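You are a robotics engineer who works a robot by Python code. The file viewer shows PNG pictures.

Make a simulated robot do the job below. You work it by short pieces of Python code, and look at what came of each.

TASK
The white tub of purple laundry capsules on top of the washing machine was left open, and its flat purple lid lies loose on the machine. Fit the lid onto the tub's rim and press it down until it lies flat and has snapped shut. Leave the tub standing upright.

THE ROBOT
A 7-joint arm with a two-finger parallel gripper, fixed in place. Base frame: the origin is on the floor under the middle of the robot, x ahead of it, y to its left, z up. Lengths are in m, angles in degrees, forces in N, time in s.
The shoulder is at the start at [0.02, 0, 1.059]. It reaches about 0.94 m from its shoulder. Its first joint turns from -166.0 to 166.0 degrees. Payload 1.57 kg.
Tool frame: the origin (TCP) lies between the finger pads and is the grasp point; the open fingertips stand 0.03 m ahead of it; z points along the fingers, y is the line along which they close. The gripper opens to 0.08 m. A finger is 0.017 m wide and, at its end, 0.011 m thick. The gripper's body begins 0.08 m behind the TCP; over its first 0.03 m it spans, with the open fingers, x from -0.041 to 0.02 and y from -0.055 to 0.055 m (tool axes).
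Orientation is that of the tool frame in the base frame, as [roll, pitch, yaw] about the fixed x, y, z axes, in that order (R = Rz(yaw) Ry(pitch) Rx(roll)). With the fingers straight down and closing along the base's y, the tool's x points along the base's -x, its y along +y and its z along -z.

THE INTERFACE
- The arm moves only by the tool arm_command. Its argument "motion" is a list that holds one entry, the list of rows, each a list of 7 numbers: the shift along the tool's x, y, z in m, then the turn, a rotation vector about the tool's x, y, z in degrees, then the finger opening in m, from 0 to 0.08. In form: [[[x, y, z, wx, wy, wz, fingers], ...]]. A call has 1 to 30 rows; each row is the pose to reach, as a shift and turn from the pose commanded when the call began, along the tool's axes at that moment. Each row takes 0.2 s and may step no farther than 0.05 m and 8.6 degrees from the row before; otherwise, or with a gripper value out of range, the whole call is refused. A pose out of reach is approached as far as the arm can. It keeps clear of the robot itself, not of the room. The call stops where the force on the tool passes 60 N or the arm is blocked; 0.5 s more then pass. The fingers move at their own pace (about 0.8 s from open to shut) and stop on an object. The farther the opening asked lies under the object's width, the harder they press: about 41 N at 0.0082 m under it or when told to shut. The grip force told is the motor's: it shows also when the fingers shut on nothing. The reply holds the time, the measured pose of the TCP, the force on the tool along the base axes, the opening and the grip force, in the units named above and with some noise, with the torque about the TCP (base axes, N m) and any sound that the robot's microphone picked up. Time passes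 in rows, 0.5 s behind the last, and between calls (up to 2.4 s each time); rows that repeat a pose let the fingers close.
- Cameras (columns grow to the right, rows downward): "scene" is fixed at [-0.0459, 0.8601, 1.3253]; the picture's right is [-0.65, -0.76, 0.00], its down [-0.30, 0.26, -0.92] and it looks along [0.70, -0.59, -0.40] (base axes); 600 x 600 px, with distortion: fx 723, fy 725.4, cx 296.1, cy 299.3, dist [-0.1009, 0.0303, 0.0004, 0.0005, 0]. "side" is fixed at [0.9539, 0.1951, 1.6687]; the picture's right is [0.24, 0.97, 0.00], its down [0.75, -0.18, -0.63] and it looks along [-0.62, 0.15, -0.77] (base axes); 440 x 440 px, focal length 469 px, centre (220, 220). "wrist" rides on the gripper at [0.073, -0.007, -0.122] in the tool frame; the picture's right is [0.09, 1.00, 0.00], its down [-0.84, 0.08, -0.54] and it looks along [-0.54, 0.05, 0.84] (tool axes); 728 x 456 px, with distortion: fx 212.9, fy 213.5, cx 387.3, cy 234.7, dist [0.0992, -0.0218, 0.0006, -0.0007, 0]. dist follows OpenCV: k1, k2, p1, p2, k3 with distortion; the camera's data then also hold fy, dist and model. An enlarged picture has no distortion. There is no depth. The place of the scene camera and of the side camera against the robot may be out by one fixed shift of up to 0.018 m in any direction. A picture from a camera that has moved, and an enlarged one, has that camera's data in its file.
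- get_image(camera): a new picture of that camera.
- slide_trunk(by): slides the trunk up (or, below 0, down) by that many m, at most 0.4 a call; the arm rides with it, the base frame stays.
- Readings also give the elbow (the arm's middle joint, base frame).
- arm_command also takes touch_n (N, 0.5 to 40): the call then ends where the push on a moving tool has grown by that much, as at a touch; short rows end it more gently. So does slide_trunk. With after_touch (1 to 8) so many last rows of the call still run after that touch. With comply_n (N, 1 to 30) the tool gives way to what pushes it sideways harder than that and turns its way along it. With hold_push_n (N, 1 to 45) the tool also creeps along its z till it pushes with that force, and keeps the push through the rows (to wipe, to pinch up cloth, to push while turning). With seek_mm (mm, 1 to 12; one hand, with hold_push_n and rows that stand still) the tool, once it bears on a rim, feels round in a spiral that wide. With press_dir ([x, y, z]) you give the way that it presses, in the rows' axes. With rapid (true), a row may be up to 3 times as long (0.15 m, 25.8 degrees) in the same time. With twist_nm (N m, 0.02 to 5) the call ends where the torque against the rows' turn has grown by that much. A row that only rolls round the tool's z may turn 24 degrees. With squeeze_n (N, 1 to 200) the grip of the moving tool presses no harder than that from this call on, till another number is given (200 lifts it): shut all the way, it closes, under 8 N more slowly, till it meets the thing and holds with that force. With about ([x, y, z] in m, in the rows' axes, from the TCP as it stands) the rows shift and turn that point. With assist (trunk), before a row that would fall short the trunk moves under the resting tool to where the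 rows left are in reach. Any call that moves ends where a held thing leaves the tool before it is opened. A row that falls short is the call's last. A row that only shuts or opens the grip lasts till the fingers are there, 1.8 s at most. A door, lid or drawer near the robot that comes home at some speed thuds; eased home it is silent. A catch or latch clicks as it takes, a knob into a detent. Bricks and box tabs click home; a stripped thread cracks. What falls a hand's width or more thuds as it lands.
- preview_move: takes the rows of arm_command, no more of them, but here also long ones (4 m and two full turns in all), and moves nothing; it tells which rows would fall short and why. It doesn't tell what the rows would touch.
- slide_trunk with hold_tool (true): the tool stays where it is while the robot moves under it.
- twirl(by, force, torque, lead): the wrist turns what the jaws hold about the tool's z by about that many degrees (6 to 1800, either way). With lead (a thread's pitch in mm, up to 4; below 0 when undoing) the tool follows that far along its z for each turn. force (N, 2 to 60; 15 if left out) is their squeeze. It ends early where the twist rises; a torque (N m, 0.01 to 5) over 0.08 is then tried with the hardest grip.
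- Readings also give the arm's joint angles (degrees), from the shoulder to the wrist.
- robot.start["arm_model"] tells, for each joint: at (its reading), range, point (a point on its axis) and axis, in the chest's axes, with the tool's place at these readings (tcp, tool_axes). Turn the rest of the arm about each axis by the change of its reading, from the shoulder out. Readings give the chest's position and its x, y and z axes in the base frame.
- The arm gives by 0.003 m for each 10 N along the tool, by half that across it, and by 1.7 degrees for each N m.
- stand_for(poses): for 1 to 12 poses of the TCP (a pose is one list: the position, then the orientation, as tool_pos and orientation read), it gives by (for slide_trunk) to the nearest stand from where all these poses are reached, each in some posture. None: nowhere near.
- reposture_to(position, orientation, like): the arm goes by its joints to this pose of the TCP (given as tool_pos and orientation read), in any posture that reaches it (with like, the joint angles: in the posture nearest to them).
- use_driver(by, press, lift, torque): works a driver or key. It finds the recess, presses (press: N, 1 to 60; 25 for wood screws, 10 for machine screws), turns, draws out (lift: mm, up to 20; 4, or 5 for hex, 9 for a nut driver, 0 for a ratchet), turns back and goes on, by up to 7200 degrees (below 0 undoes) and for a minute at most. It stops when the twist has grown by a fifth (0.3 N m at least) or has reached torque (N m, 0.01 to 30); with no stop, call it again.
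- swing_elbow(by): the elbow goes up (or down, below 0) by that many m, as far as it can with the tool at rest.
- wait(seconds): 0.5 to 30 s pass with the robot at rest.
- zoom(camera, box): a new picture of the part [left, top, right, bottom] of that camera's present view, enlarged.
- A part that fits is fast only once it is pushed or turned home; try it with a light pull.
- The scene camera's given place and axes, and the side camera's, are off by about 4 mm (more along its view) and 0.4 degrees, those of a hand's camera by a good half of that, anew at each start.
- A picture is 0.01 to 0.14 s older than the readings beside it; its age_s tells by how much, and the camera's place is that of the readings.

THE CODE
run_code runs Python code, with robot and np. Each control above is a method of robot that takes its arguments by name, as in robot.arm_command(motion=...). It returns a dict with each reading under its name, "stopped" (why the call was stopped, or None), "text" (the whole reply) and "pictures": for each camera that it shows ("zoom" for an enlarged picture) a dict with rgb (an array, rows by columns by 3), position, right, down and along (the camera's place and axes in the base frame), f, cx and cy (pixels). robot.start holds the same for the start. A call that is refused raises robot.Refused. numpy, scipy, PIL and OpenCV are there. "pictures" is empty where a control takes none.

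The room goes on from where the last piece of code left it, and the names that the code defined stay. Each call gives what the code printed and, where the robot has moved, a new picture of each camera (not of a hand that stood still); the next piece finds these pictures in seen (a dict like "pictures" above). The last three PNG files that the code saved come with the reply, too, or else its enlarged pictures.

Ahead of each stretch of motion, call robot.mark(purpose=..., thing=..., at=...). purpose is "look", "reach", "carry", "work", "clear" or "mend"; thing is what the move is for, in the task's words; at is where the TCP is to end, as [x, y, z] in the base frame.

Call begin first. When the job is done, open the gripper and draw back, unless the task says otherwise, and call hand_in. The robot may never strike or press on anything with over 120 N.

Request:
begin()

```text
The code runs in /workdir/runs/start0.
time: 0.0
tool_pos: [0.5147, 0.0376, 1.1235]
orientation: [-180.0, 0.0, -179.9]
force: [0.3, -0.3, 0.4]
moment: [-0.01, -0.01, -0.02]
width: 0.0799
grasp_force: 0.0
joint angles: [-4.1, 18.0, 0.2, 84.7, -0.1, 77.3, 4.3]
elbow: [0.1624, 0.012, 1.3902]
trunk travel left (down, up): [-0.074, 0.041]
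chest position: [0.0005, 0.0006, 1.0595]
chest axes: [[1.0, 0.0, 0.0], [0.0, 1.0, 0.0], [0.0, 0.0, 1.0]]
at 0 s; pictures: scene, wrist, side
```

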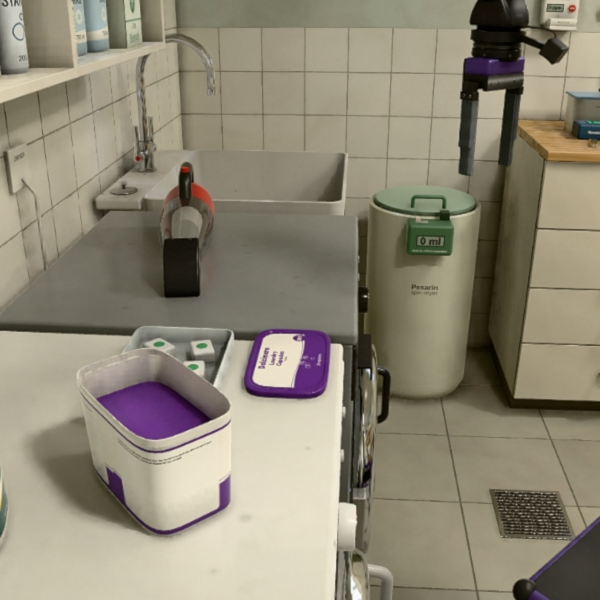

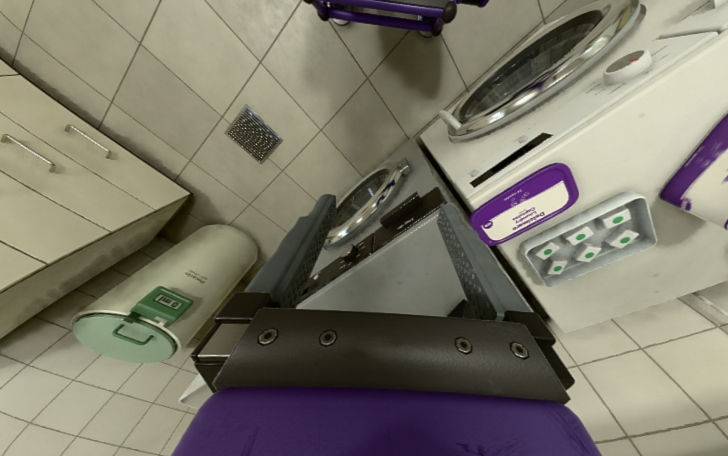

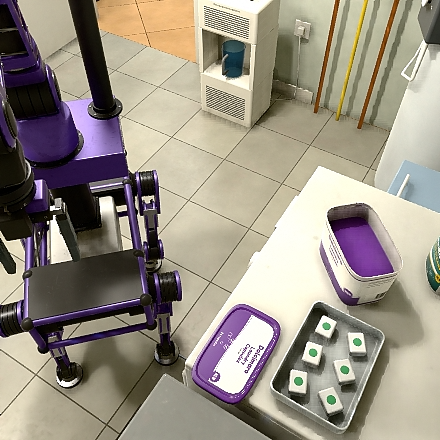

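```python
from PIL import Image
import cv2
print(robot.start.keys())
for k,v in robot.start['pictures'].items():
    print(k,{a:b for a,b in v.items() if a!='rgb'})
print(robot.start['arm_model'])
z1=robot.zoom(camera='scene',box=[225,300,355,430])
z2=robot.zoom(camera='side',box=[175,290,305,420])
z3=robot.zoom(camera='scene',box=[55,340,255,540])
for i,z in enumerate([z1,z2,z3]):
    p=z['pictures']['zoom']; print({a:b for a,b in p.items() if a!='rgb'},p['rgb'].shape)
    Image.fromarray(p['rgb']).save(f'z{i}.png')
```

```text
dict_keys(['stopped', 'text', 'time', 'tool_pos', 'orientation', 'force', 'moment', 'width', 'grasp_force', 'joint angles', 'elbow', 'trunk travel left (down, up)', 'chest position', 'chest axes', 'pictures', 'arm_model'])
scene {'position': array([-0.0459,  0.8601,  1.3253]), 'right': array([-0.6469, -0.7625,  0.    ]), 'down': array([-0.3035,  0.2575, -0.9174]), 'along': array([ 0.6995, -0.5935, -0.398 ]), 'f': 723.0, 'cx': 296.1, 'cy': 299.3, 'fy': 725.4, 'dist': array([-0.1009,  0.0303,  0.0004,  0.0005,  0.    ]), 'model': 'radial', 'age_s': 0.137}
wrist {'position': array([0.4416, 0.0288, 1.2448]), 'right': array([-0.0921,  0.9957, -0.001 ]), 'down': array([0.8358, 0.0778, 0.5435]), 'along': array([ 0.5413,  0.0493, -0.8394]), 'f': 212.9, 'cx': 387.3, 'cy': 234.7, 'fy': 213.5, 'dist': array([ 0.0992, -0.0218,  0.0006, -0.0007,  0.    ]), 'model': 'radial', 'age_s': 0.127}
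side {'position': array([0.9539, 0.1951, 1.6687]), 'right': array([0.2369, 0.9715, 0.    ]), 'down': array([ 0.7507, -0.1831, -0.6347]), 'along': array([-0.6167,  0.1504, -0.7727]), 'f': 469.1, 'cx': 220.0, 'cy': 220.0, 'age_s': 0.121}
{'at': [-4.1, 17.99, 0.25, 84.69, -0.08, 77.32, 4.35], 'range': [[-164.0, 164.0], [-84.0, 118.0], [-147.0, 147.0], [2.0, 147.0], [-164.0, 164.0], [-115.0, 115.0], [-172.0, 172.0]], 'point': [[0.02, 0.0, -0.15], [0.02, 0.0, 0.0], [0.0533, 0.0024, 0.1027], [0.165, 0.0105, 0.3313], [0.2819, 0.0194, 0.3418], [0.5134, 0.037, 0.2896], [0.5134, 0.037, 0.2196]], 'axis': [[0.0, 0.0, -1.0], [-0.0714, 0.9974, 0.0], [0.308, 0.0221, 0.9511], [-0.0755, 0.9971, 0.0013], [0.9728, 0.074, -0.2195], [-0.0758, 0.9971, -0.0001], [0.0, -0.0001, -1.0]], 'slides': [False, False, False, False, False, False, False], 'tcp': [0.5134, 0.037, 0.0646], 'tool_axes': [[-1.0, 0.0, 0.0], [0.0, 1.0, -0.0001], [0.0, -0.0001, -1.0]]}
{'position': array([-0.0459,  0.8601,  1.3253]), 'right': array([-0.6469, -0.7625,  0.    ]), 'down': array([-0.3035,  0.2575, -0.9174]), 'along': array([ 0.6995, -0.5935, -0.398 ]), 'f': 3323.9, 'cx': 328.1, 'cy': -2.4, 'age_s': 0.137} (600, 600, 3)
{'position': array([0.9539, 0.1951, 1.6687]), 'right': array([0.2369, 0.9715, 0.    ]), 'down': array([ 0.7507, -0.1831, -0.6347]), 'along': array([-0.6167,  0.1504, -0.7727]), 'f': 1587.7, 'cx': 152.3, 'cy': -236.9, 'age_s': 0.121} (440, 440, 3)
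{'position': array([-0.0459,  0.8601,  1.3253]), 'right': array([-0.6469, -0.7625,  0.    ]), 'down': array([-0.3035,  0.2575, -0.9174]), 'along': array([ 0.6995, -0.5935, -0.398 ]), 'f': 2111.7, 'cx': 720.1, 'cy': -117.4, 'age_s': 0.137} (600, 600, 3)
at 0 s; pictures: z0.png, z1.png, z2.png
```

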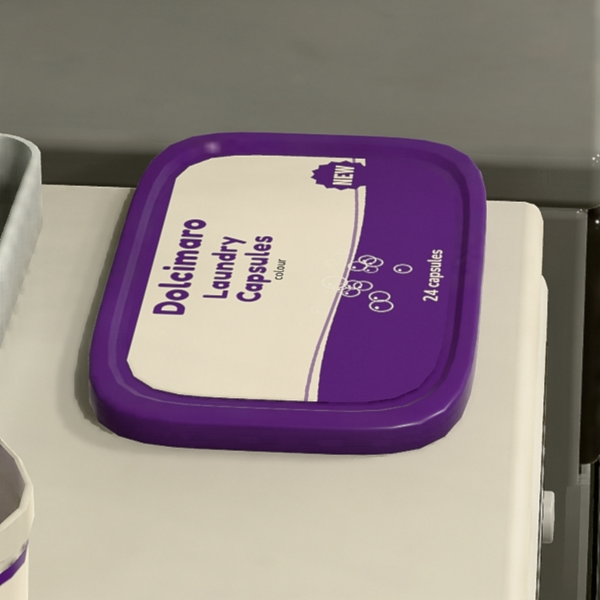

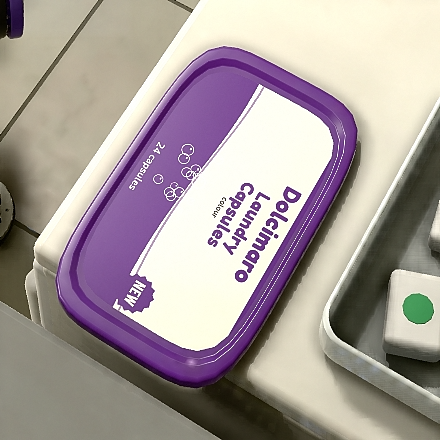

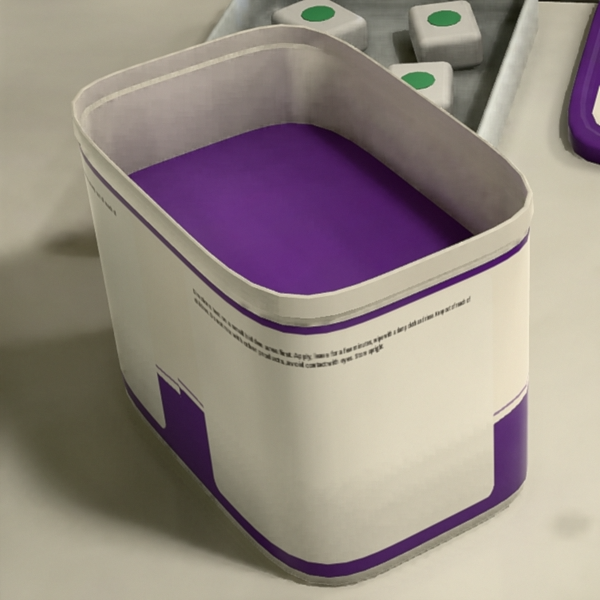

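```python
Z={}
def zm(name,cam,box,scale=1):
    p=robot.zoom(camera=cam,box=box)['pictures']['zoom']; Z[name]=p
    im=Image.fromarray(p['rgb'])
    if scale!=1: im=im.resize((im.width*scale,im.height*scale),Image.LANCZOS)
    im.save(name+'.png'); return p
Z['sc_lid']=z1['pictures']['zoom'];Z['sd_lid']=z2['pictures']['zoom'];Z['sc_tub']=z3['pictures']['zoom']
zm('sd_tub','side',[300,190,420,310],2)
zm('wr_lid','wrist',[430,130,630,290])
zm('sd_wide','side',[110,240,310,440],2)
print({a:b for a,b in Z['wr_lid'].items() if a!='rgb'},Z['wr_lid']['rgb'].shape)
```

```text
{'position': array([0.4416, 0.0288, 1.2448]), 'right': array([-0.0921,  0.9957, -0.001 ]), 'down': array([0.8358, 0.0778, 0.5435]), 'along': array([ 0.5413,  0.0493, -0.8394]), 'f': 616.6, 'cx': -21.6, 'cy': 295.2, 'age_s': 0.127} (453, 728, 3)
at 0 s; pictures: sd_tub.png, wr_lid.png, sd_wide.png
```

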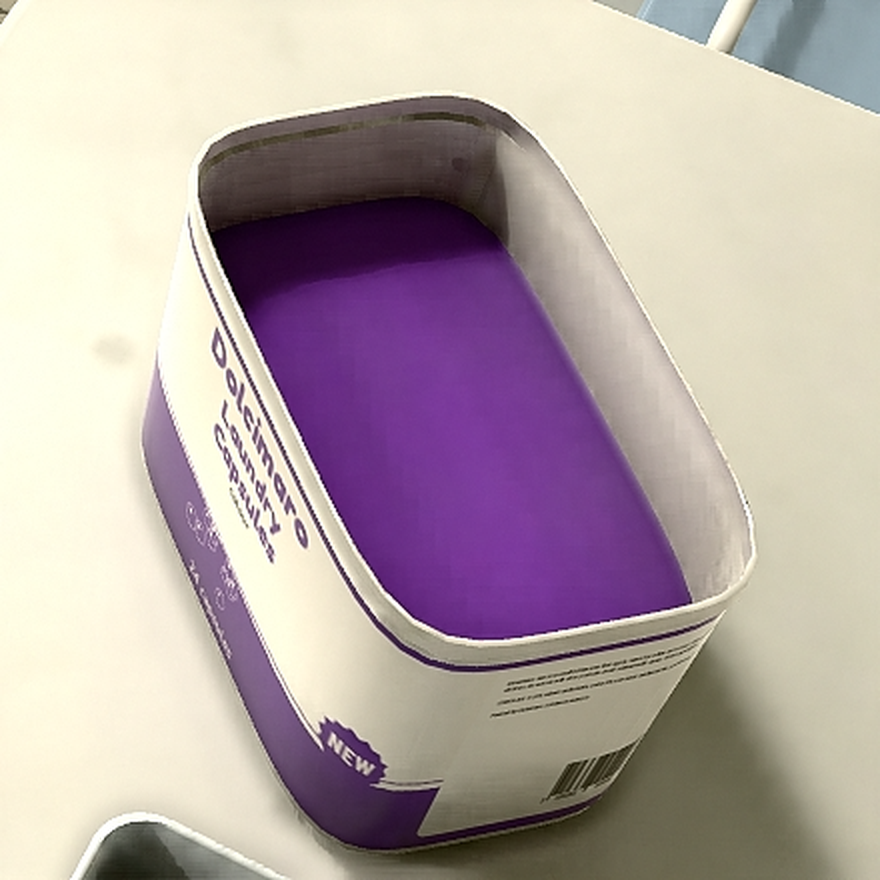

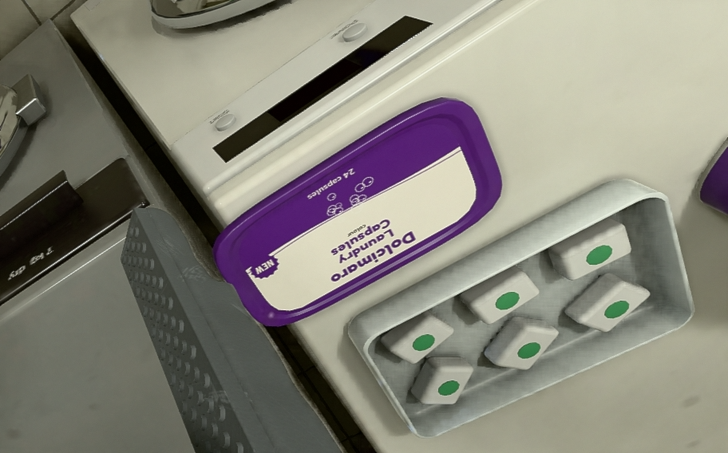

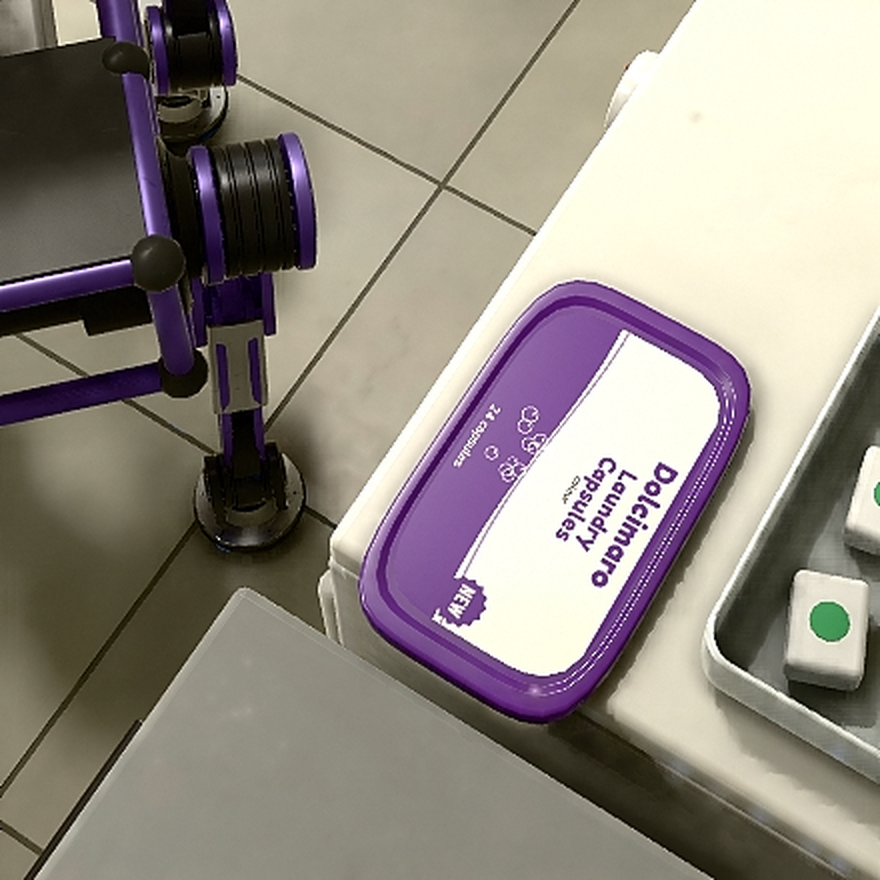

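```python
from scipy.spatial.transform import Rotation as Rot
from scipy.optimize import least_squares
np.set_printoptions(precision=4,suppress=True,linewidth=150)
def axes(p):
    M=np.array([p['right'],p['down'],p['along']],float)
    U,_,V=np.linalg.svd(M); return U@V
def ray(p,uv):
    uv=np.array(uv,float)
    if 'dist' in p:
        K=np.array([[p['f'],0,p['cx']],[0,p['fy'],p['cy']],[0,0,1]])
        xy=cv2.undistortPointsIter(uv.reshape(1,1,2),K,np.array(p['dist']),None,None,(3,100,1e-9)).ravel()
    else: xy=(uv-[p['cx'],p['cy']])/p['f']
    d=axes(p).T@np.array([*xy,1]); return np.array(p['position'],float),d/np.linalg.norm(d)
def proj(p,X):
    X=np.atleast_2d(X); c=(X-p['position'])@axes(p).T
    if 'dist' in p:
        K=np.array([[p['f'],0,p['cx']],[0,p['fy'],p['cy']],[0,0,1]])
        return cv2.projectPoints(c,np.zeros(3),np.zeros(3),K,np.array(p['dist']))[0].reshape(-1,2)
    return c[:,:2]/c[:,2:]*p['f']+[p['cx'],p['cy']]
def tri(obs):
    A=np.zeros((3,3));b=np.zeros(3);rs=[ray(p,uv) for p,uv in obs]
    for o,d in rs:
        P=np.eye(3)-np.outer(d,d);A+=P;b+=P@o
    X=np.linalg.solve(A,b)
    return X,np.array([np.linalg.norm(np.cross(X-o,d)) for o,d in rs])
def onz(p,uv,z):
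    o,d=ray(p,uv); return o+d*(z-o[2])/d[2]
S0=robot.start['pictures']
for nm,a,b,c in [('new',(341,176),(134,294),(264,267)),('bub',(403,269),(159,179),(332,197)),('lblcorner',(317,402),(259,86),(459,147))]:
    print(nm,tri([(Z['sc_lid'],a),(Z['sd_lid'],b),(Z['wr_lid'],c)]),tri([(Z['sc_lid'],a),(Z['sd_lid'],b)]),tri([(Z['sc_lid'],a),(Z['wr_lid'],c)]),tri([(Z['sd_lid'],b),(Z['wr_lid'],c)]),sep='\n  ')
print('washer corner',tri([(Z['sc_lid'],(535,205)),(Z['sd_lid'],(37,245)),(Z['wr_lid'],(210,197))]))
print('dryer corner',tri([(Z['sc_lid'],(580,170)),(Z['sd_wide'],(245/2,592/2))]))
zm('sc_gap','scene',[280,280,400,400])
zm('sc_dry','scene',[90,150,390,450])
zm('sd_gap','side',[140,350,230,440],2)
```

```text
new
  (array([0.6517, 0.2582, 0.8611]), array([0.0054, 0.0008, 0.0058]))
  (array([0.6541, 0.2596, 0.8652]), array([0.0011, 0.0011]))
  (array([0.6516, 0.2577, 0.8612]), array([0.0055, 0.0055]))
  (array([0.6496, 0.2589, 0.8537]), array([0.0008, 0.0008]))
bub
  (array([0.5934, 0.285 , 0.8618]), array([0.0047, 0.0017, 0.0056]))
  (array([0.5957, 0.2865, 0.8656]), array([0.0004, 0.0004]))
  (array([0.5933, 0.2838, 0.862 ]), array([0.0051, 0.0051]))
  (array([0.5911, 0.2865, 0.8538]), array([0.0012, 0.0012]))
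lblcorner
  (array([0.5523, 0.353 , 0.8612]), array([0.0045, 0.0019, 0.0056]))
  (array([0.5546, 0.3543, 0.8649]), array([0.0002, 0.0002]))
  (array([0.5521, 0.3516, 0.8614]), array([0.005, 0.005]))
  (array([0.5495, 0.3556, 0.853 ]), array([0.0011, 0.0011]))
washer corner (array([0.6093, 0.2122, 0.8499]), array([0.0084, 0.0035, 0.0101]))
dryer corner (array([0.6266, 0.1793, 0.8526]), array([0.0036, 0.0036]))
at 0 s; pictures: sc_gap.png, sc_dry.png, sd_gap.png
```

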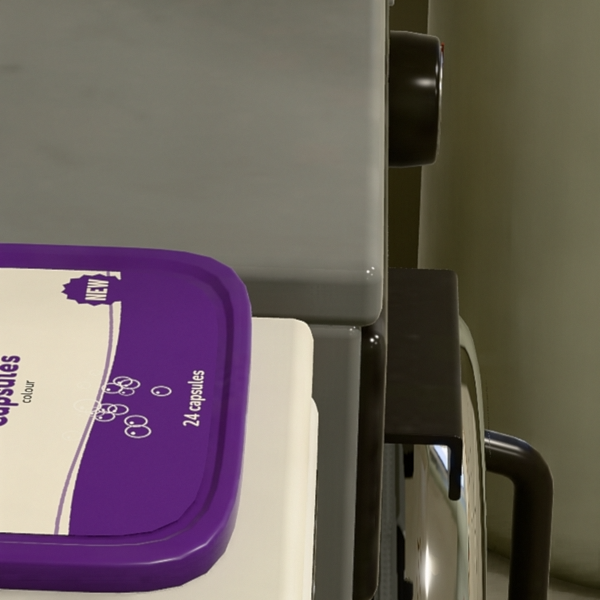

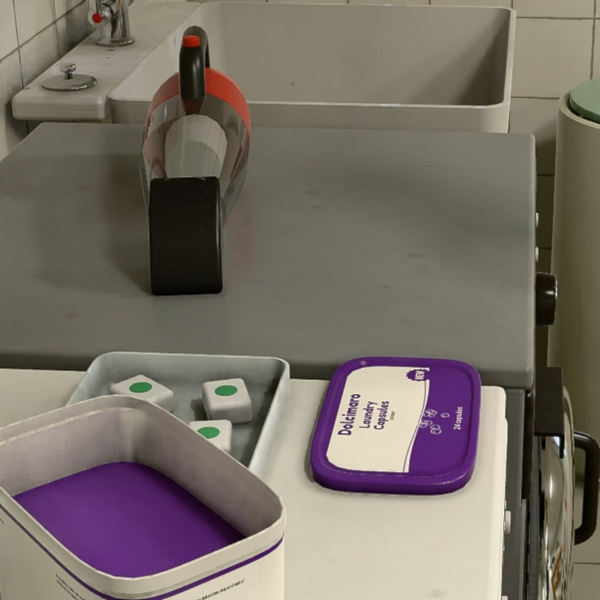

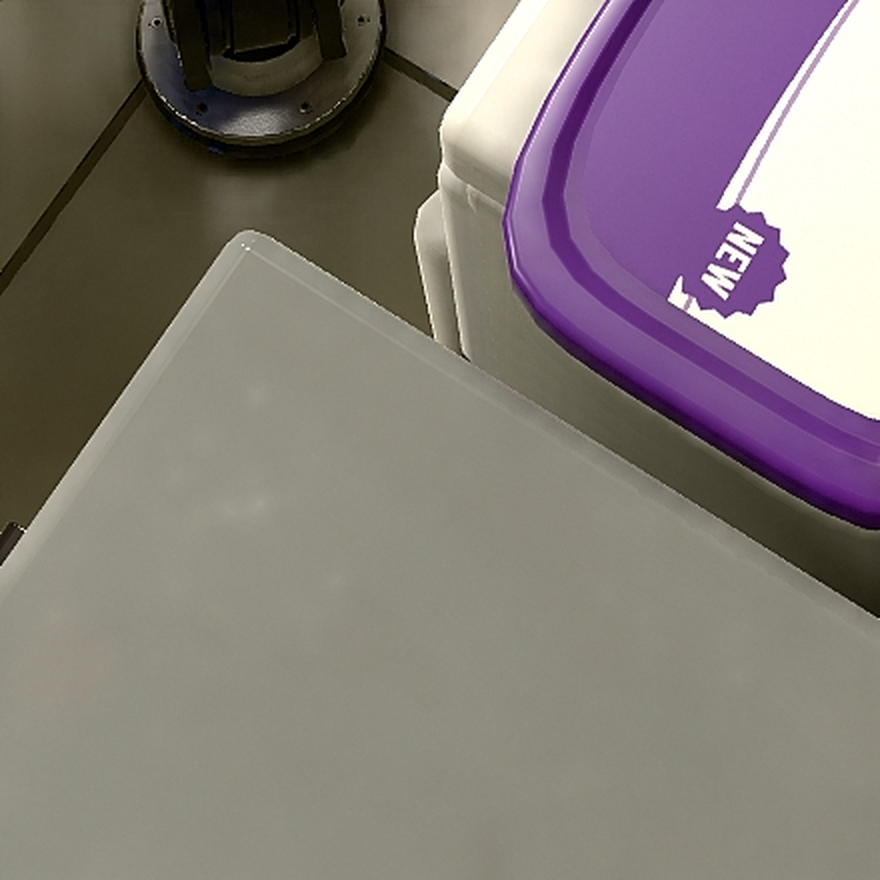

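```python
def topview(p,z,x0,x1,y0,y1,res=0.001,shift=np.zeros(3),grid=0.05):
    # image right = +x, image up = +y
    xs=np.arange(x0,x1,res);ys=np.arange(y1,y0,-res)
    X,Y=np.meshgrid(xs,ys);P=np.stack([X.ravel(),Y.ravel(),np.full(X.size,z)],1)-shift
    uv=proj(p,P).reshape(*X.shape,2).astype(np.float32)
    im=cv2.remap(p['rgb'],uv[...,0],uv[...,1],cv2.INTER_CUBIC).copy()
    if grid:
      for g in np.arange(np.ceil(x0/grid)*grid,x1,grid):
        c=int(round((g-x0)/res));cv2.line(im,(c,0),(c,im.shape[0]),(0,160,255),1);cv2.putText(im,f'{g:.2f}',(c+2,12),0,0.4,(255,0,0),1)
      for g in np.arange(np.ceil(y0/grid)*grid,y1,grid):
        r=int(round((y1-g)/res));cv2.line(im,(0,r),(im.shape[1],r),(0,160,255),1);cv2.putText(im,f'{g:.2f}',(2,r-2),0,0.4,(255,0,0),1)
    return im
for k in S0: Image.fromarray(topview(S0[k],0.85,0.15,1.05,-0.1,0.8)).save('top_'+k+'.png')
```

```text
at 0 s; pictures: top_scene.png, top_wrist.png, top_side.png
```

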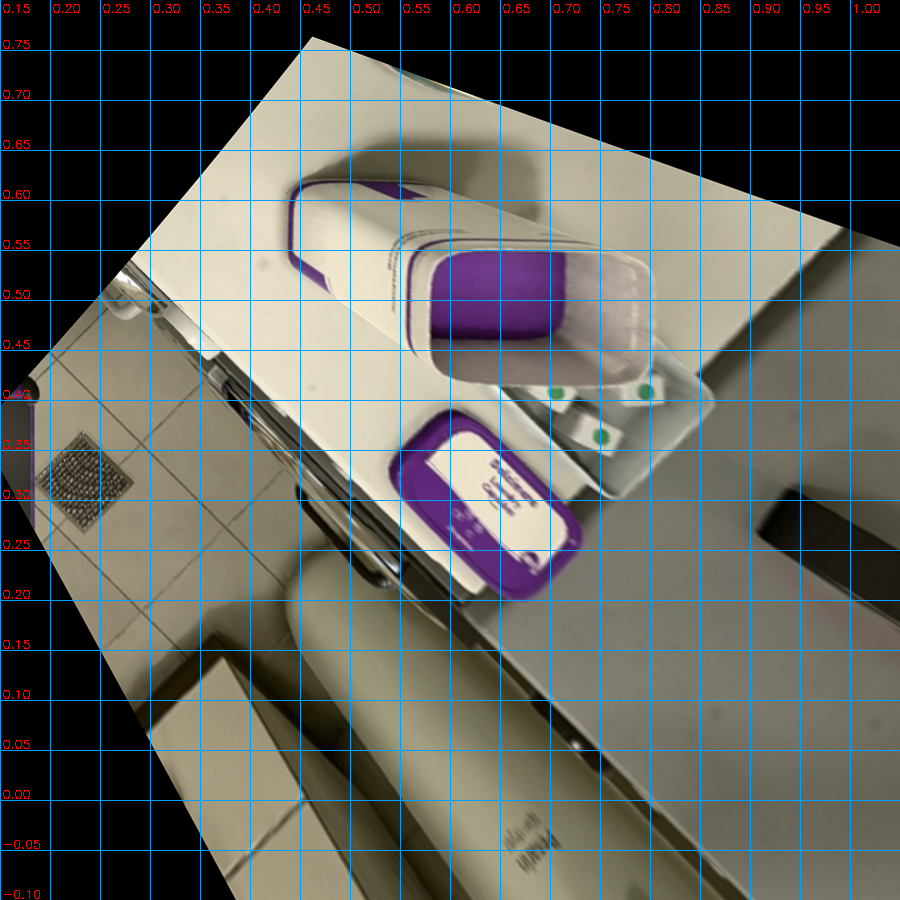

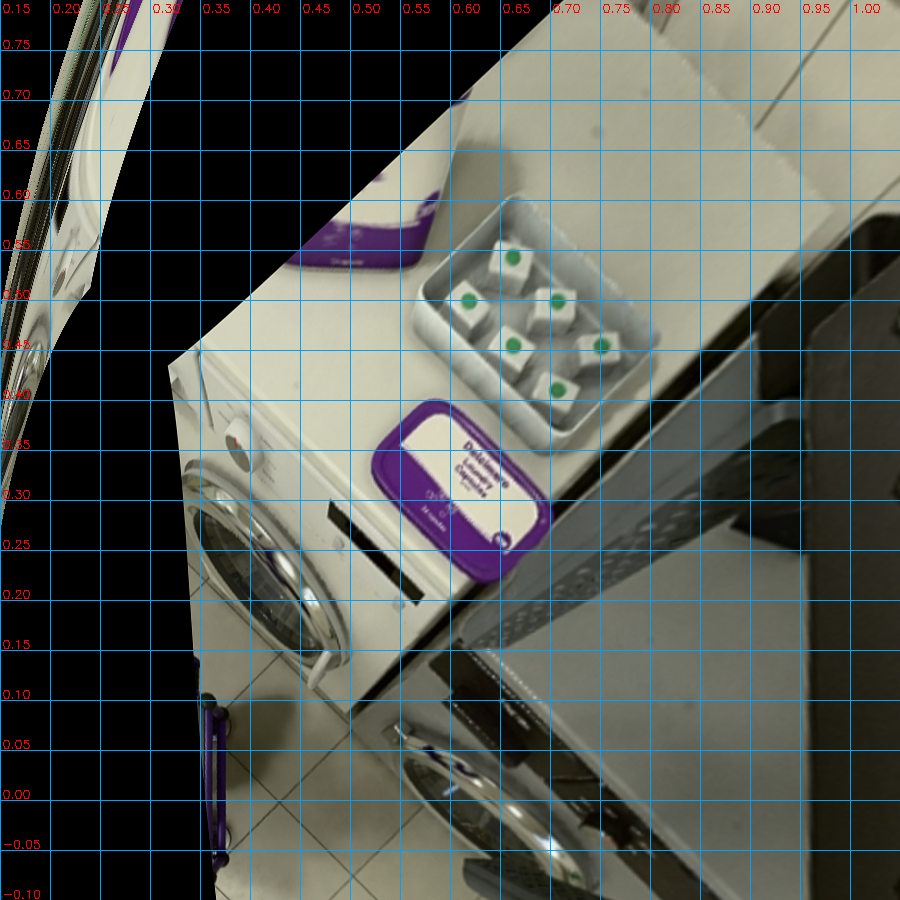

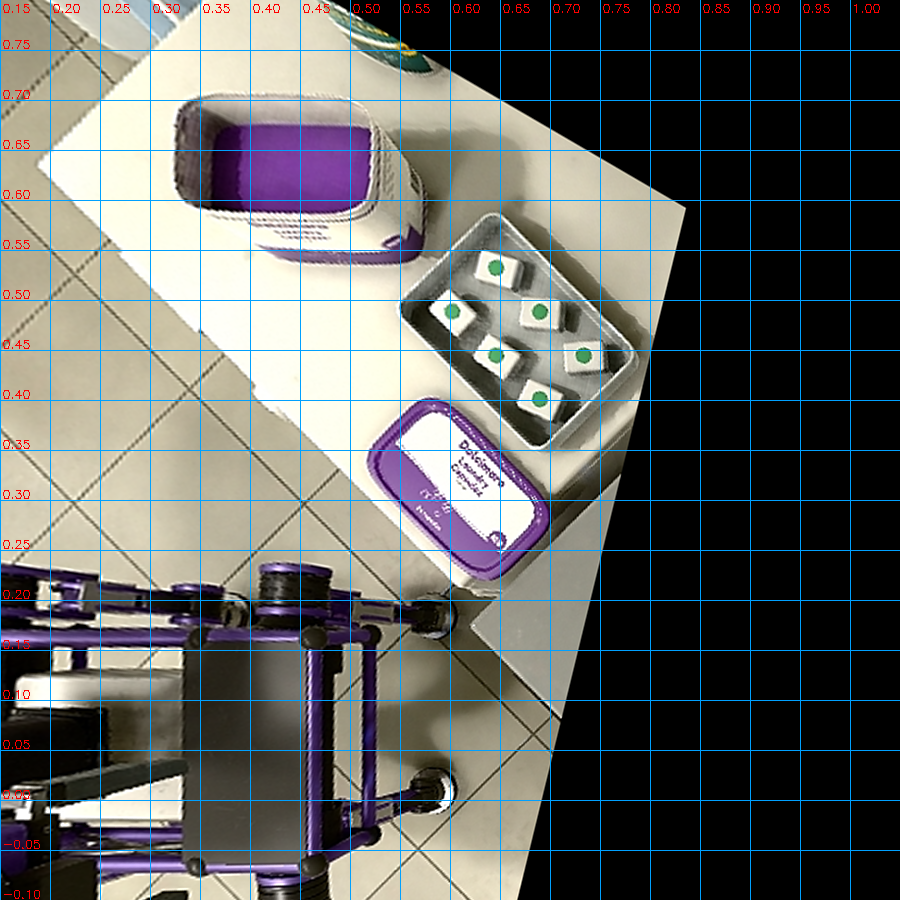

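```python
zm('sc_grip','scene',[420,50,560,190])
zm('sd_grip','side',[0,180,110,290],2)
zm('wr_grip','wrist',[230,150,550,350])
def Rof(r): return Rot.from_euler('xyz',r['orientation'],degrees=True).as_matrix()
R0=Rof(robot.start);p0=np.array(robot.start['tool_pos'])
for k in ['sc_grip','sd_grip','wr_grip']:
    print(k,proj(Z[k],np.array([p0+R0@[x,y,0.03] for y in (-.04,.04) for x in (-.0085,.0085)])))
```

```text
sc_grip [[346.4528 508.6083]
 [389.838  517.5962]
 [199.523  545.9665]
 [243.247  555.8786]]
sd_grip [[ 69.4359 375.0838]
 [ 70.7129 337.1708]
 [294.1427 331.3464]
 [292.0477 294.739 ]]
wr_grip [[245.8648 145.5244]
 [244.1761  99.0193]
 [475.2514 163.987 ]
 [486.4489 119.6097]]
at 0 s; pictures: sc_grip.png, sd_grip.png, wr_grip.png
```

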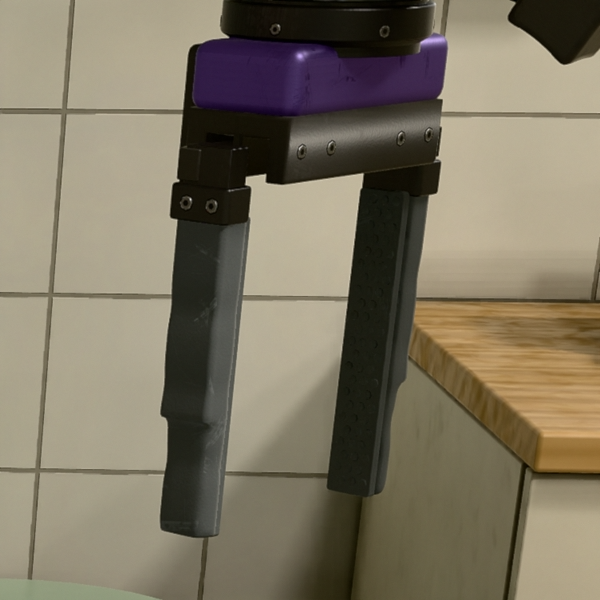

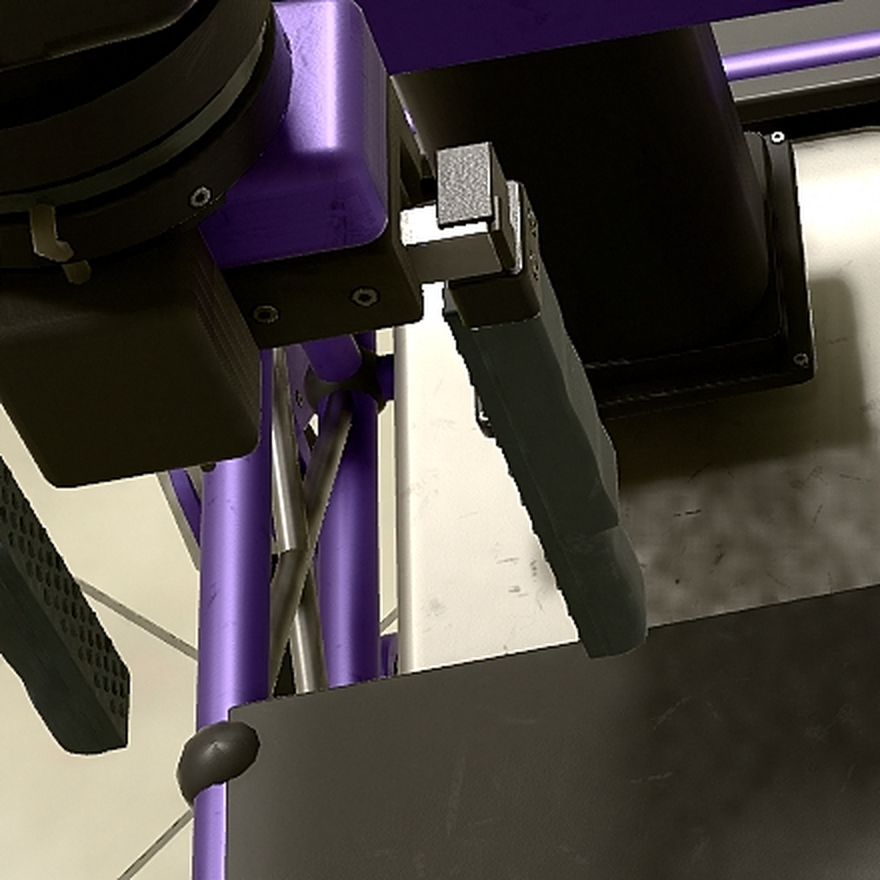

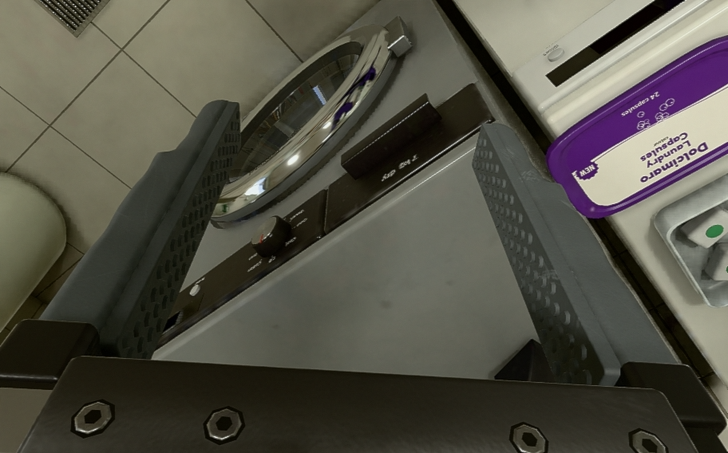

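```python
from scipy import ndimage as ndi
def greens(p,minA=30):
    a=p['rgb'].astype(int); m=(a[...,1]-a[...,0]>35)&(a[...,1]-a[...,2]>15)
    l,n=ndi.label(m); out=[]
    for i in range(1,n+1):
        yy,xx=np.nonzero(l==i)
        if len(xx)>minA: out.append((xx.mean(),yy.mean(),len(xx)))
    return out
zm('sd_tray','side',[265,300,395,430],2)
zm('sc_tray','scene',[125,310,235,420])
for k in ['sd_tray','sc_tray','wr_lid']:
    print(k)
    for g in greens(Z[k]): print('  ',np.round(g,1),onz(Z[k],g[:2],0.865))
zm('sc_drain','scene',[480,460,590,570])
zm('wr_drain','wrist',[190,90,326,175])
```

```text
sd_tray
   [207.7  88.3 593. ] [0.6091 0.4839 0.865 ]
   [312.1 142.1 631. ] [0.6521 0.5267 0.865 ]
   [162.3 177.6 663. ] [0.6519 0.4409 0.865 ]
   [269.8 235.9 702. ] [0.6951 0.4837 0.865 ]
   [113.1 274.3 737. ] [0.6949 0.3978 0.865 ]
   [223.8 337.4 794. ] [0.7379 0.4407 0.865 ]
sc_tray
   [ 187.7  185.7 1349. ] [0.7678 0.4225 0.865 ]
   [ 420.2  194.4 1364. ] [0.7245 0.3792 0.865 ]
   [ 374.1  307.7 1382. ] [0.6809 0.4215 0.865 ]
wr_lid
   [598.8 254.6 339. ] [0.6122 0.4823 0.865 ]
   [507.1 300.4 290. ] [0.6549 0.4395 0.865 ]
   [616.6 309.1 281. ] [0.6547 0.5248 0.865 ]
   [423.3 342.2 245. ] [0.6977 0.3967 0.865 ]
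   [528.8 350.1 236. ] [0.6974 0.482  0.865 ]
   [448.3 387.6 207. ] [0.7401 0.4392 0.865 ]
at 0 s; pictures: sc_tray.png, sc_drain.png, wr_drain.png
```

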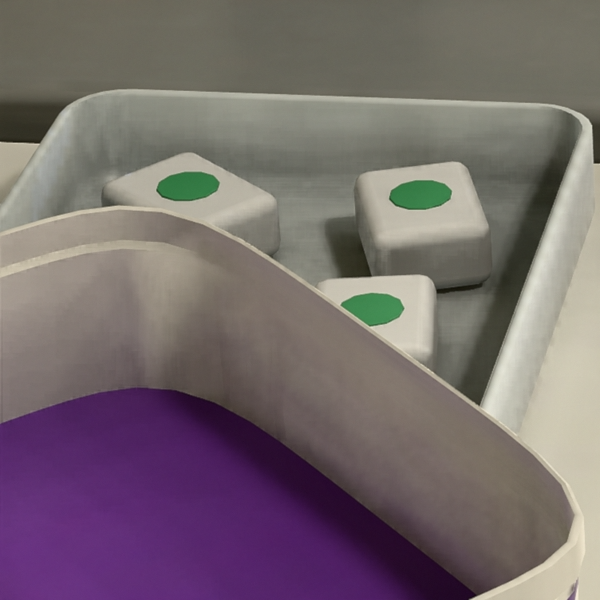

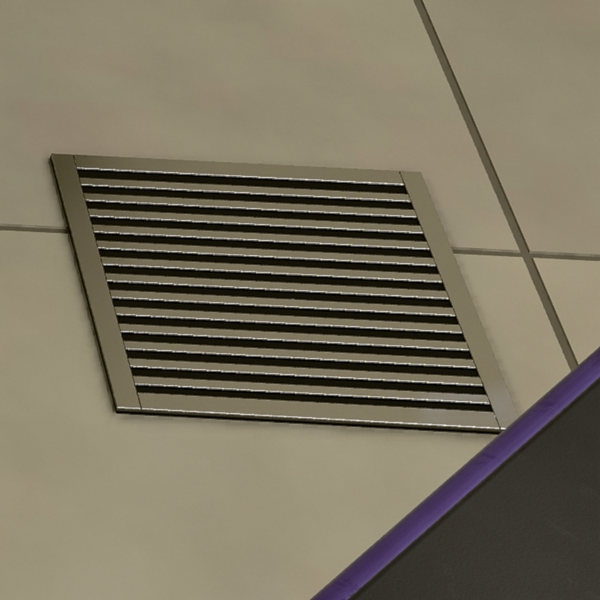

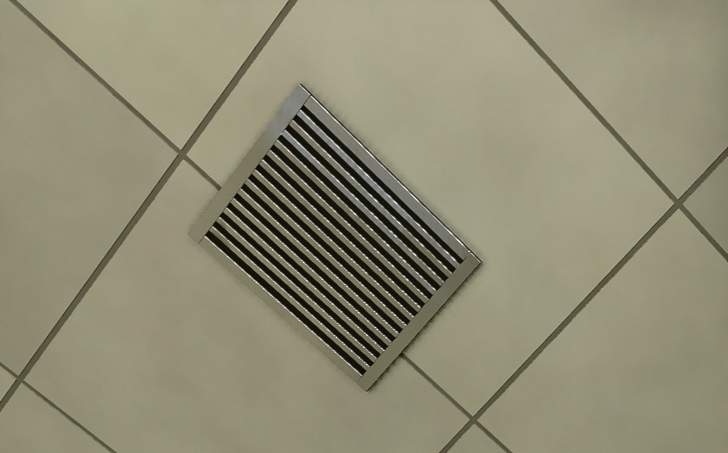

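```python
for k,p in Z.items():
    p['cam']={'sc':'scene','sd':'side','wr':'wrist'}[k[:2]]; p['Rt']=R0
for k,p in S0.items(): p['cam']=k;p['Rt']=R0
CAL={'scene':np.zeros(6),'side':np.zeros(6),'wrist':np.zeros(6)}
def cor(p,cal=None):
    c=(cal or CAL)[p['cam']]; q=dict(p); A=axes(p)
    q['position']=np.array(p['position'])+A.T@c[:3]
    A2=Rot.from_rotvec(c[3:]).as_matrix()@A
    q['right'],q['down'],q['along']=A2
    return q
X=onz(Z['sd_wide'],(221,93),0);print(X,proj(S0['wrist'],X))
F=[ # (known xyz with nan, sigma, obs)
 ('new',None,[('sc_lid',(341,176)),('sd_lid',(134,294)),('wr_lid',(264,267))]),
 ('bub',None,[('sc_lid',(403,269)),('sd_lid',(159,179)),('wr_lid',(332,197))]),
 ('lc',None,[('sc_lid',(317,402)),('sd_lid',(259,86)),('wr_lid',(459,147))]),
 ('g1',None,[('sd_tray',(207.7,88.3)),('wr_lid',(598.8,254.6))]),
 ('g2',None,[('sd_tray',(312.1,142.1)),('wr_lid',(616.6,309.1))]),
 ('g3',None,[('sd_tray',(162.3,177.6)),('wr_lid',(507.1,300.4)),('sc_tray',(372,308.5))]),
 ('g4',None,[('sd_tray',(269.8,235.9)),('wr_lid',(528.8,350.1))]),
 ('g5',None,[('sd_tray',(113.1,274.3)),('wr_lid',(423.3,342.2)),('sc_tray',(420.2,194.4))]),
 ('g6',None,[('sd_tray',(223.8,337.4)),('wr_lid',(448.3,387.6)),('sc_tray',(187.7,185.7))]),
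 ('tA',[np.nan,np.nan,0],[('sc_drain',(526,254.5)),('wr_drain',(182,155))]),
 ('d1',[np.nan,np.nan,0.003],[('sc_drain',(51,154)),('wr_drain',(367,390))]),
 ('d2',[np.nan,np.nan,0.003],[('sc_drain',(116,408)),('wr_drain',(481,262))]),
 ('f1',p0+R0@[-.0085,-.04,.03],[('sc_grip',(329,487)),('sd_grip',(63.5,372.5)),('wr_grip',(240,148))]),
 ('f2',p0+R0@[.0085,-.04,.03],[('sc_grip',(369,495)),('sd_grip',(64.5,337.5)),('wr_grip',(238,102))]),
 ('f3',p0+R0@[-.0085,.04,.03],[('sd_grip',(293,328)),('wr_grip',(472,166))]),
 ('f4',p0+R0@[.0085,.04,.03],[('sc_grip',(220,534)),('wr_grip',(481,124))]),
]
def BA(F,verbose=True):
    X0=[tri([(cor(Z[k]),uv) for k,uv in o])[0] if kn is None or np.isnan(kn).any() else np.array(kn) for n,kn,o in F]
    def unp(v): return {'scene':v[:6],'side':v[6:12],'wrist':v[12:18]},v[18:].reshape(-1,3)
    def res(v,pr=False):
        cal,Xs=unp(v);r=[]
        r+=list(cal['scene']/([.009]*3+[.006]*3))+list(cal['side']/([.009]*3+[.006]*3))+list(cal['wrist']/([.002]*3+[.004]*3))
        C={}
        for (n,kn,o),X in zip(F,Xs):
            rr=[]
            for k,uv in o:
                if k not in C: C[k]=cor(Z[k],cal)
                q=C[k];d=np.linalg.norm(X-q['position'])
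                s=np.hypot(1.0,0.0004*q['f']/d)
                e=(proj(q,X)[0]-uv);rr+=list(e);r+=list(e/s)
            if kn is not None:
                r+=list(np.nan_to_num((X-kn)/0.001))
            if pr: print(n,X,np.round(rr,1))
        return np.array(r)
    s=least_squares(res,np.concatenate([CAL['scene'],CAL['side'],CAL['wrist'],np.ravel(X0)]),x_scale=0.001)
    res(s.x,verbose);cal,Xs=unp(s.x);print(cal,s.cost)
    cov=np.linalg.inv(s.jac.T@s.jac);print('sd first pt',np.sqrt(np.diag(cov))[18:21])
    return cal,{f[0]:x for f,x in zip(F,Xs)}
CAL,PT=BA(F)
```

```text
[-0.0622  0.4021  0.    ] [[512.3139 -85.3234]]
new [0.648  0.2583 0.8565] [ 1.1 -0.3  1.1  0.4 -0.1 -0.1]
bub [0.5897 0.285  0.8572] [-0.8 -0.2 -0.4 -0.2 -0.1 -0.4]
lc [0.5484 0.353  0.8568] [-0.9 -0.2 -0.3 -0.6 -0.5 -0.3]
g1 [0.6094 0.4776 0.871 ] [-0.1  0.2  0.1 -0. ]
g2 [0.6516 0.5198 0.8709] [-0.  0.  0. -0.]
g3 [0.6516 0.4352 0.8715] [-0.5 -0.1  0.1  0.4 -0.3  0.3]
g4 [0.6938 0.4777 0.8708] [-0.  0.  0. -0.]
g5 [0.6939 0.3933 0.8712] [0.  0.1 0.2 0.3 0.4 0.3]
g6 [0.7361 0.4355 0.871 ] [0.1 0.1 0.2 0.4 0.4 0.3]
tA [ 0.6364 -0.7631 -0.0002] [-0.2 -0.4  0.2 -0.5]
d1 [ 0.8465 -0.6348  0.0032] [ 0.2  0.5 -0.2  0.6]
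d2 [ 0.7071 -0.4949  0.0031] [-0.1  0.1 -0.2 -0. ]
f1 [ 0.5229 -0.0028  1.0936] [-0.6 -0.7 -0.1  0.4  0.4 -0.9]
f2 [ 0.5067 -0.003   1.0933] [ 0.5  0.5  0.2 -0.7  0.2  0.8]
f3 [0.5229 0.078  1.0938] [ 0.   0.3 -0.3 -0.1]
f4 [0.5069 0.0778 1.0932] [ 0.4 -0.3  0.1 -0.2]
{'scene': array([ 0.004 ,  0.0025, -0.006 ,  0.0063, -0.0015,  0.0015]), 'side': array([-0.    ,  0.0023,  0.009 , -0.0014,  0.0028,  0.0003]), 'wrist': array([ 0.0016, -0.001 , -0.0009,  0.0016,  0.    , -0.0013])} 6.518888799663512
sd first pt [0.0013 0.0015 0.0017]
at 0 s; pictures: none, as the robot has not moved
```

```python
def rr_sd(P,c,yaw,a,b,r):
    cs,sn=np.cos(yaw),np.sin(yaw);d=P[:,:2]-c
    q=np.abs(np.stack([d[:,0]*cs+d[:,1]*sn,-d[:,0]*sn+d[:,1]*cs],1))-[a-r,b-r]
    return np.linalg.norm(np.maximum(q,0),axis=1)+np.minimum(q.max(1),0)-r
def rr_pts(c,yaw,a,b,r,z,n=10):
    out=[]
    for k,(sx,sy) in enumerate([(1,1),(-1,1),(-1,-1),(1,-1)]):
        for t in np.linspace(k*np.pi/2,(k+1)*np.pi/2,n): out.append([sx*(a-r)+r*np.cos(t),sy*(b-r)+r*np.sin(t)])
    out=np.array(out);cs,sn=np.cos(yaw),np.sin(yaw)
    return np.c_[out@np.array([[cs,sn],[-sn,cs]])+c,np.full(len(out),z)]
rim_sc=[(74,103),(82,88),(100,73),(135,59),(200,43),(250,30),(290,26),(322,33),(360,53),(420,96),(480,139),(515,169),(529,195),(526,209),(500,233),(470,249),(400,274),(350,288),(320,293),(280,293),(248,281),(200,243),(130,175),(95,140),(77,118)]
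rim_sd=np.array([(192,182),(205,148),(235,129),(300,112),(380,99),(440,93),(480,100),(515,121),(545,152),(620,272),(700,410),(745,510),(753,555),(738,585),(700,607),(620,626),(540,638),(480,642),(440,635),(400,607),(365,565),(300,440),(240,315),(205,230)])/2
cs_,cd_=cor(Z['sc_tub']),cor(Z['sd_tub'])
def rs(v):
    P=np.array([onz(cs_,u,v[6]) for u in rim_sc]+[onz(cd_,u,v[6]) for u in rim_sd])
    return rr_sd(P,v[:2],*v[2:6])
s=least_squares(rs,[.49,.575,0,.08,.05,.025,.96],x_scale=.001);print(s.x,np.degrees(s.x[2]),np.round(s.fun*1000,1));TUB=s.x
U=np.array([1,-1,0])/2**.5;V=np.array([1,1,0])/2**.5;W=np.array([0,0,1.])
def uvz(X): return np.array([X@U,X@V,X[2]])
def xyz(u,v,z): return u*U+v*V+z*W
def planeview(p,o,e1,e2,a0,a1,b0,b1,res=0.0003,grid=0.01):
    xs=np.arange(a0,a1,res);ys=np.arange(b1,b0,-res)
    X,Y=np.meshgrid(xs,ys);P=o+X.reshape(-1,1)*e1+Y.reshape(-1,1)*e2
    uv=proj(p,P).reshape(*X.shape,2).astype(np.float32)
    im=cv2.remap(p['rgb'],uv[...,0],uv[...,1],cv2.INTER_CUBIC).copy()
    if grid:
      ov=im.copy()
      for g in np.arange(np.ceil(a0/grid)*grid,a1,grid):
        c=int(round((g-a0)/res));cv2.line(ov,(c,0),(c,im.shape[0]),(0,200,255),1)
      for g in np.arange(np.ceil(b0/grid)*grid,b1,grid):
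        r=int(round((b1-g)/res));cv2.line(ov,(0,r),(im.shape[1],r),(0,200,255),1)
      im=cv2.addWeighted(im,.65,ov,.35,0)
      for g in np.arange(np.ceil(a0/grid)*grid,a1,grid):
        c=int(round((g-a0)/res));cv2.putText(im,f'{g*1000:.0f}',(c+2,12),0,0.35,(255,0,0),1)
      for g in np.arange(np.ceil(b0/grid)*grid,b1,grid):
        r=int(round((b1-g)/res));cv2.putText(im,f'{g*1000:.0f}',(2,r-2),0,0.35,(255,0,0),1)
    return im
print(uvz(PT['new']))
for k in ['sd_wide','sc_lid','wr_lid']:
    Image.fromarray(planeview(cor(Z[k]),W*0.857,U,V,0.11,0.35,0.55,0.74)).save('tv_'+k+'.png')
```

```text
[ 0.4971  0.5778 -0.0183  0.0858  0.0497  0.0317  0.9641] -1.0496111895463573 [ 0.2  1.1  2.2  2.4 -1.1 -1.8 -0.2 -1.1  0.3  0.4  0.5 -0.8  0.7  1.3  1.4  2.4  0.4 -1.4 -1.   0.  -0.6  0.4 -0.1 -0.6 -1.  -0.   0.3 -1.  -1.
 -1.4 -0.5  0.6 -0.2 -0.7  0.9  1.2 -0.9  0.7  0.7 -0.5 -0.4 -1.4 -0.7  0.6 -0.4 -0.6  0.6  0.8 -0.6]
[0.2756 0.6409 0.8565]
at 0 s; pictures: tv_sd_wide.png, tv_sc_lid.png, tv_wr_lid.png
```

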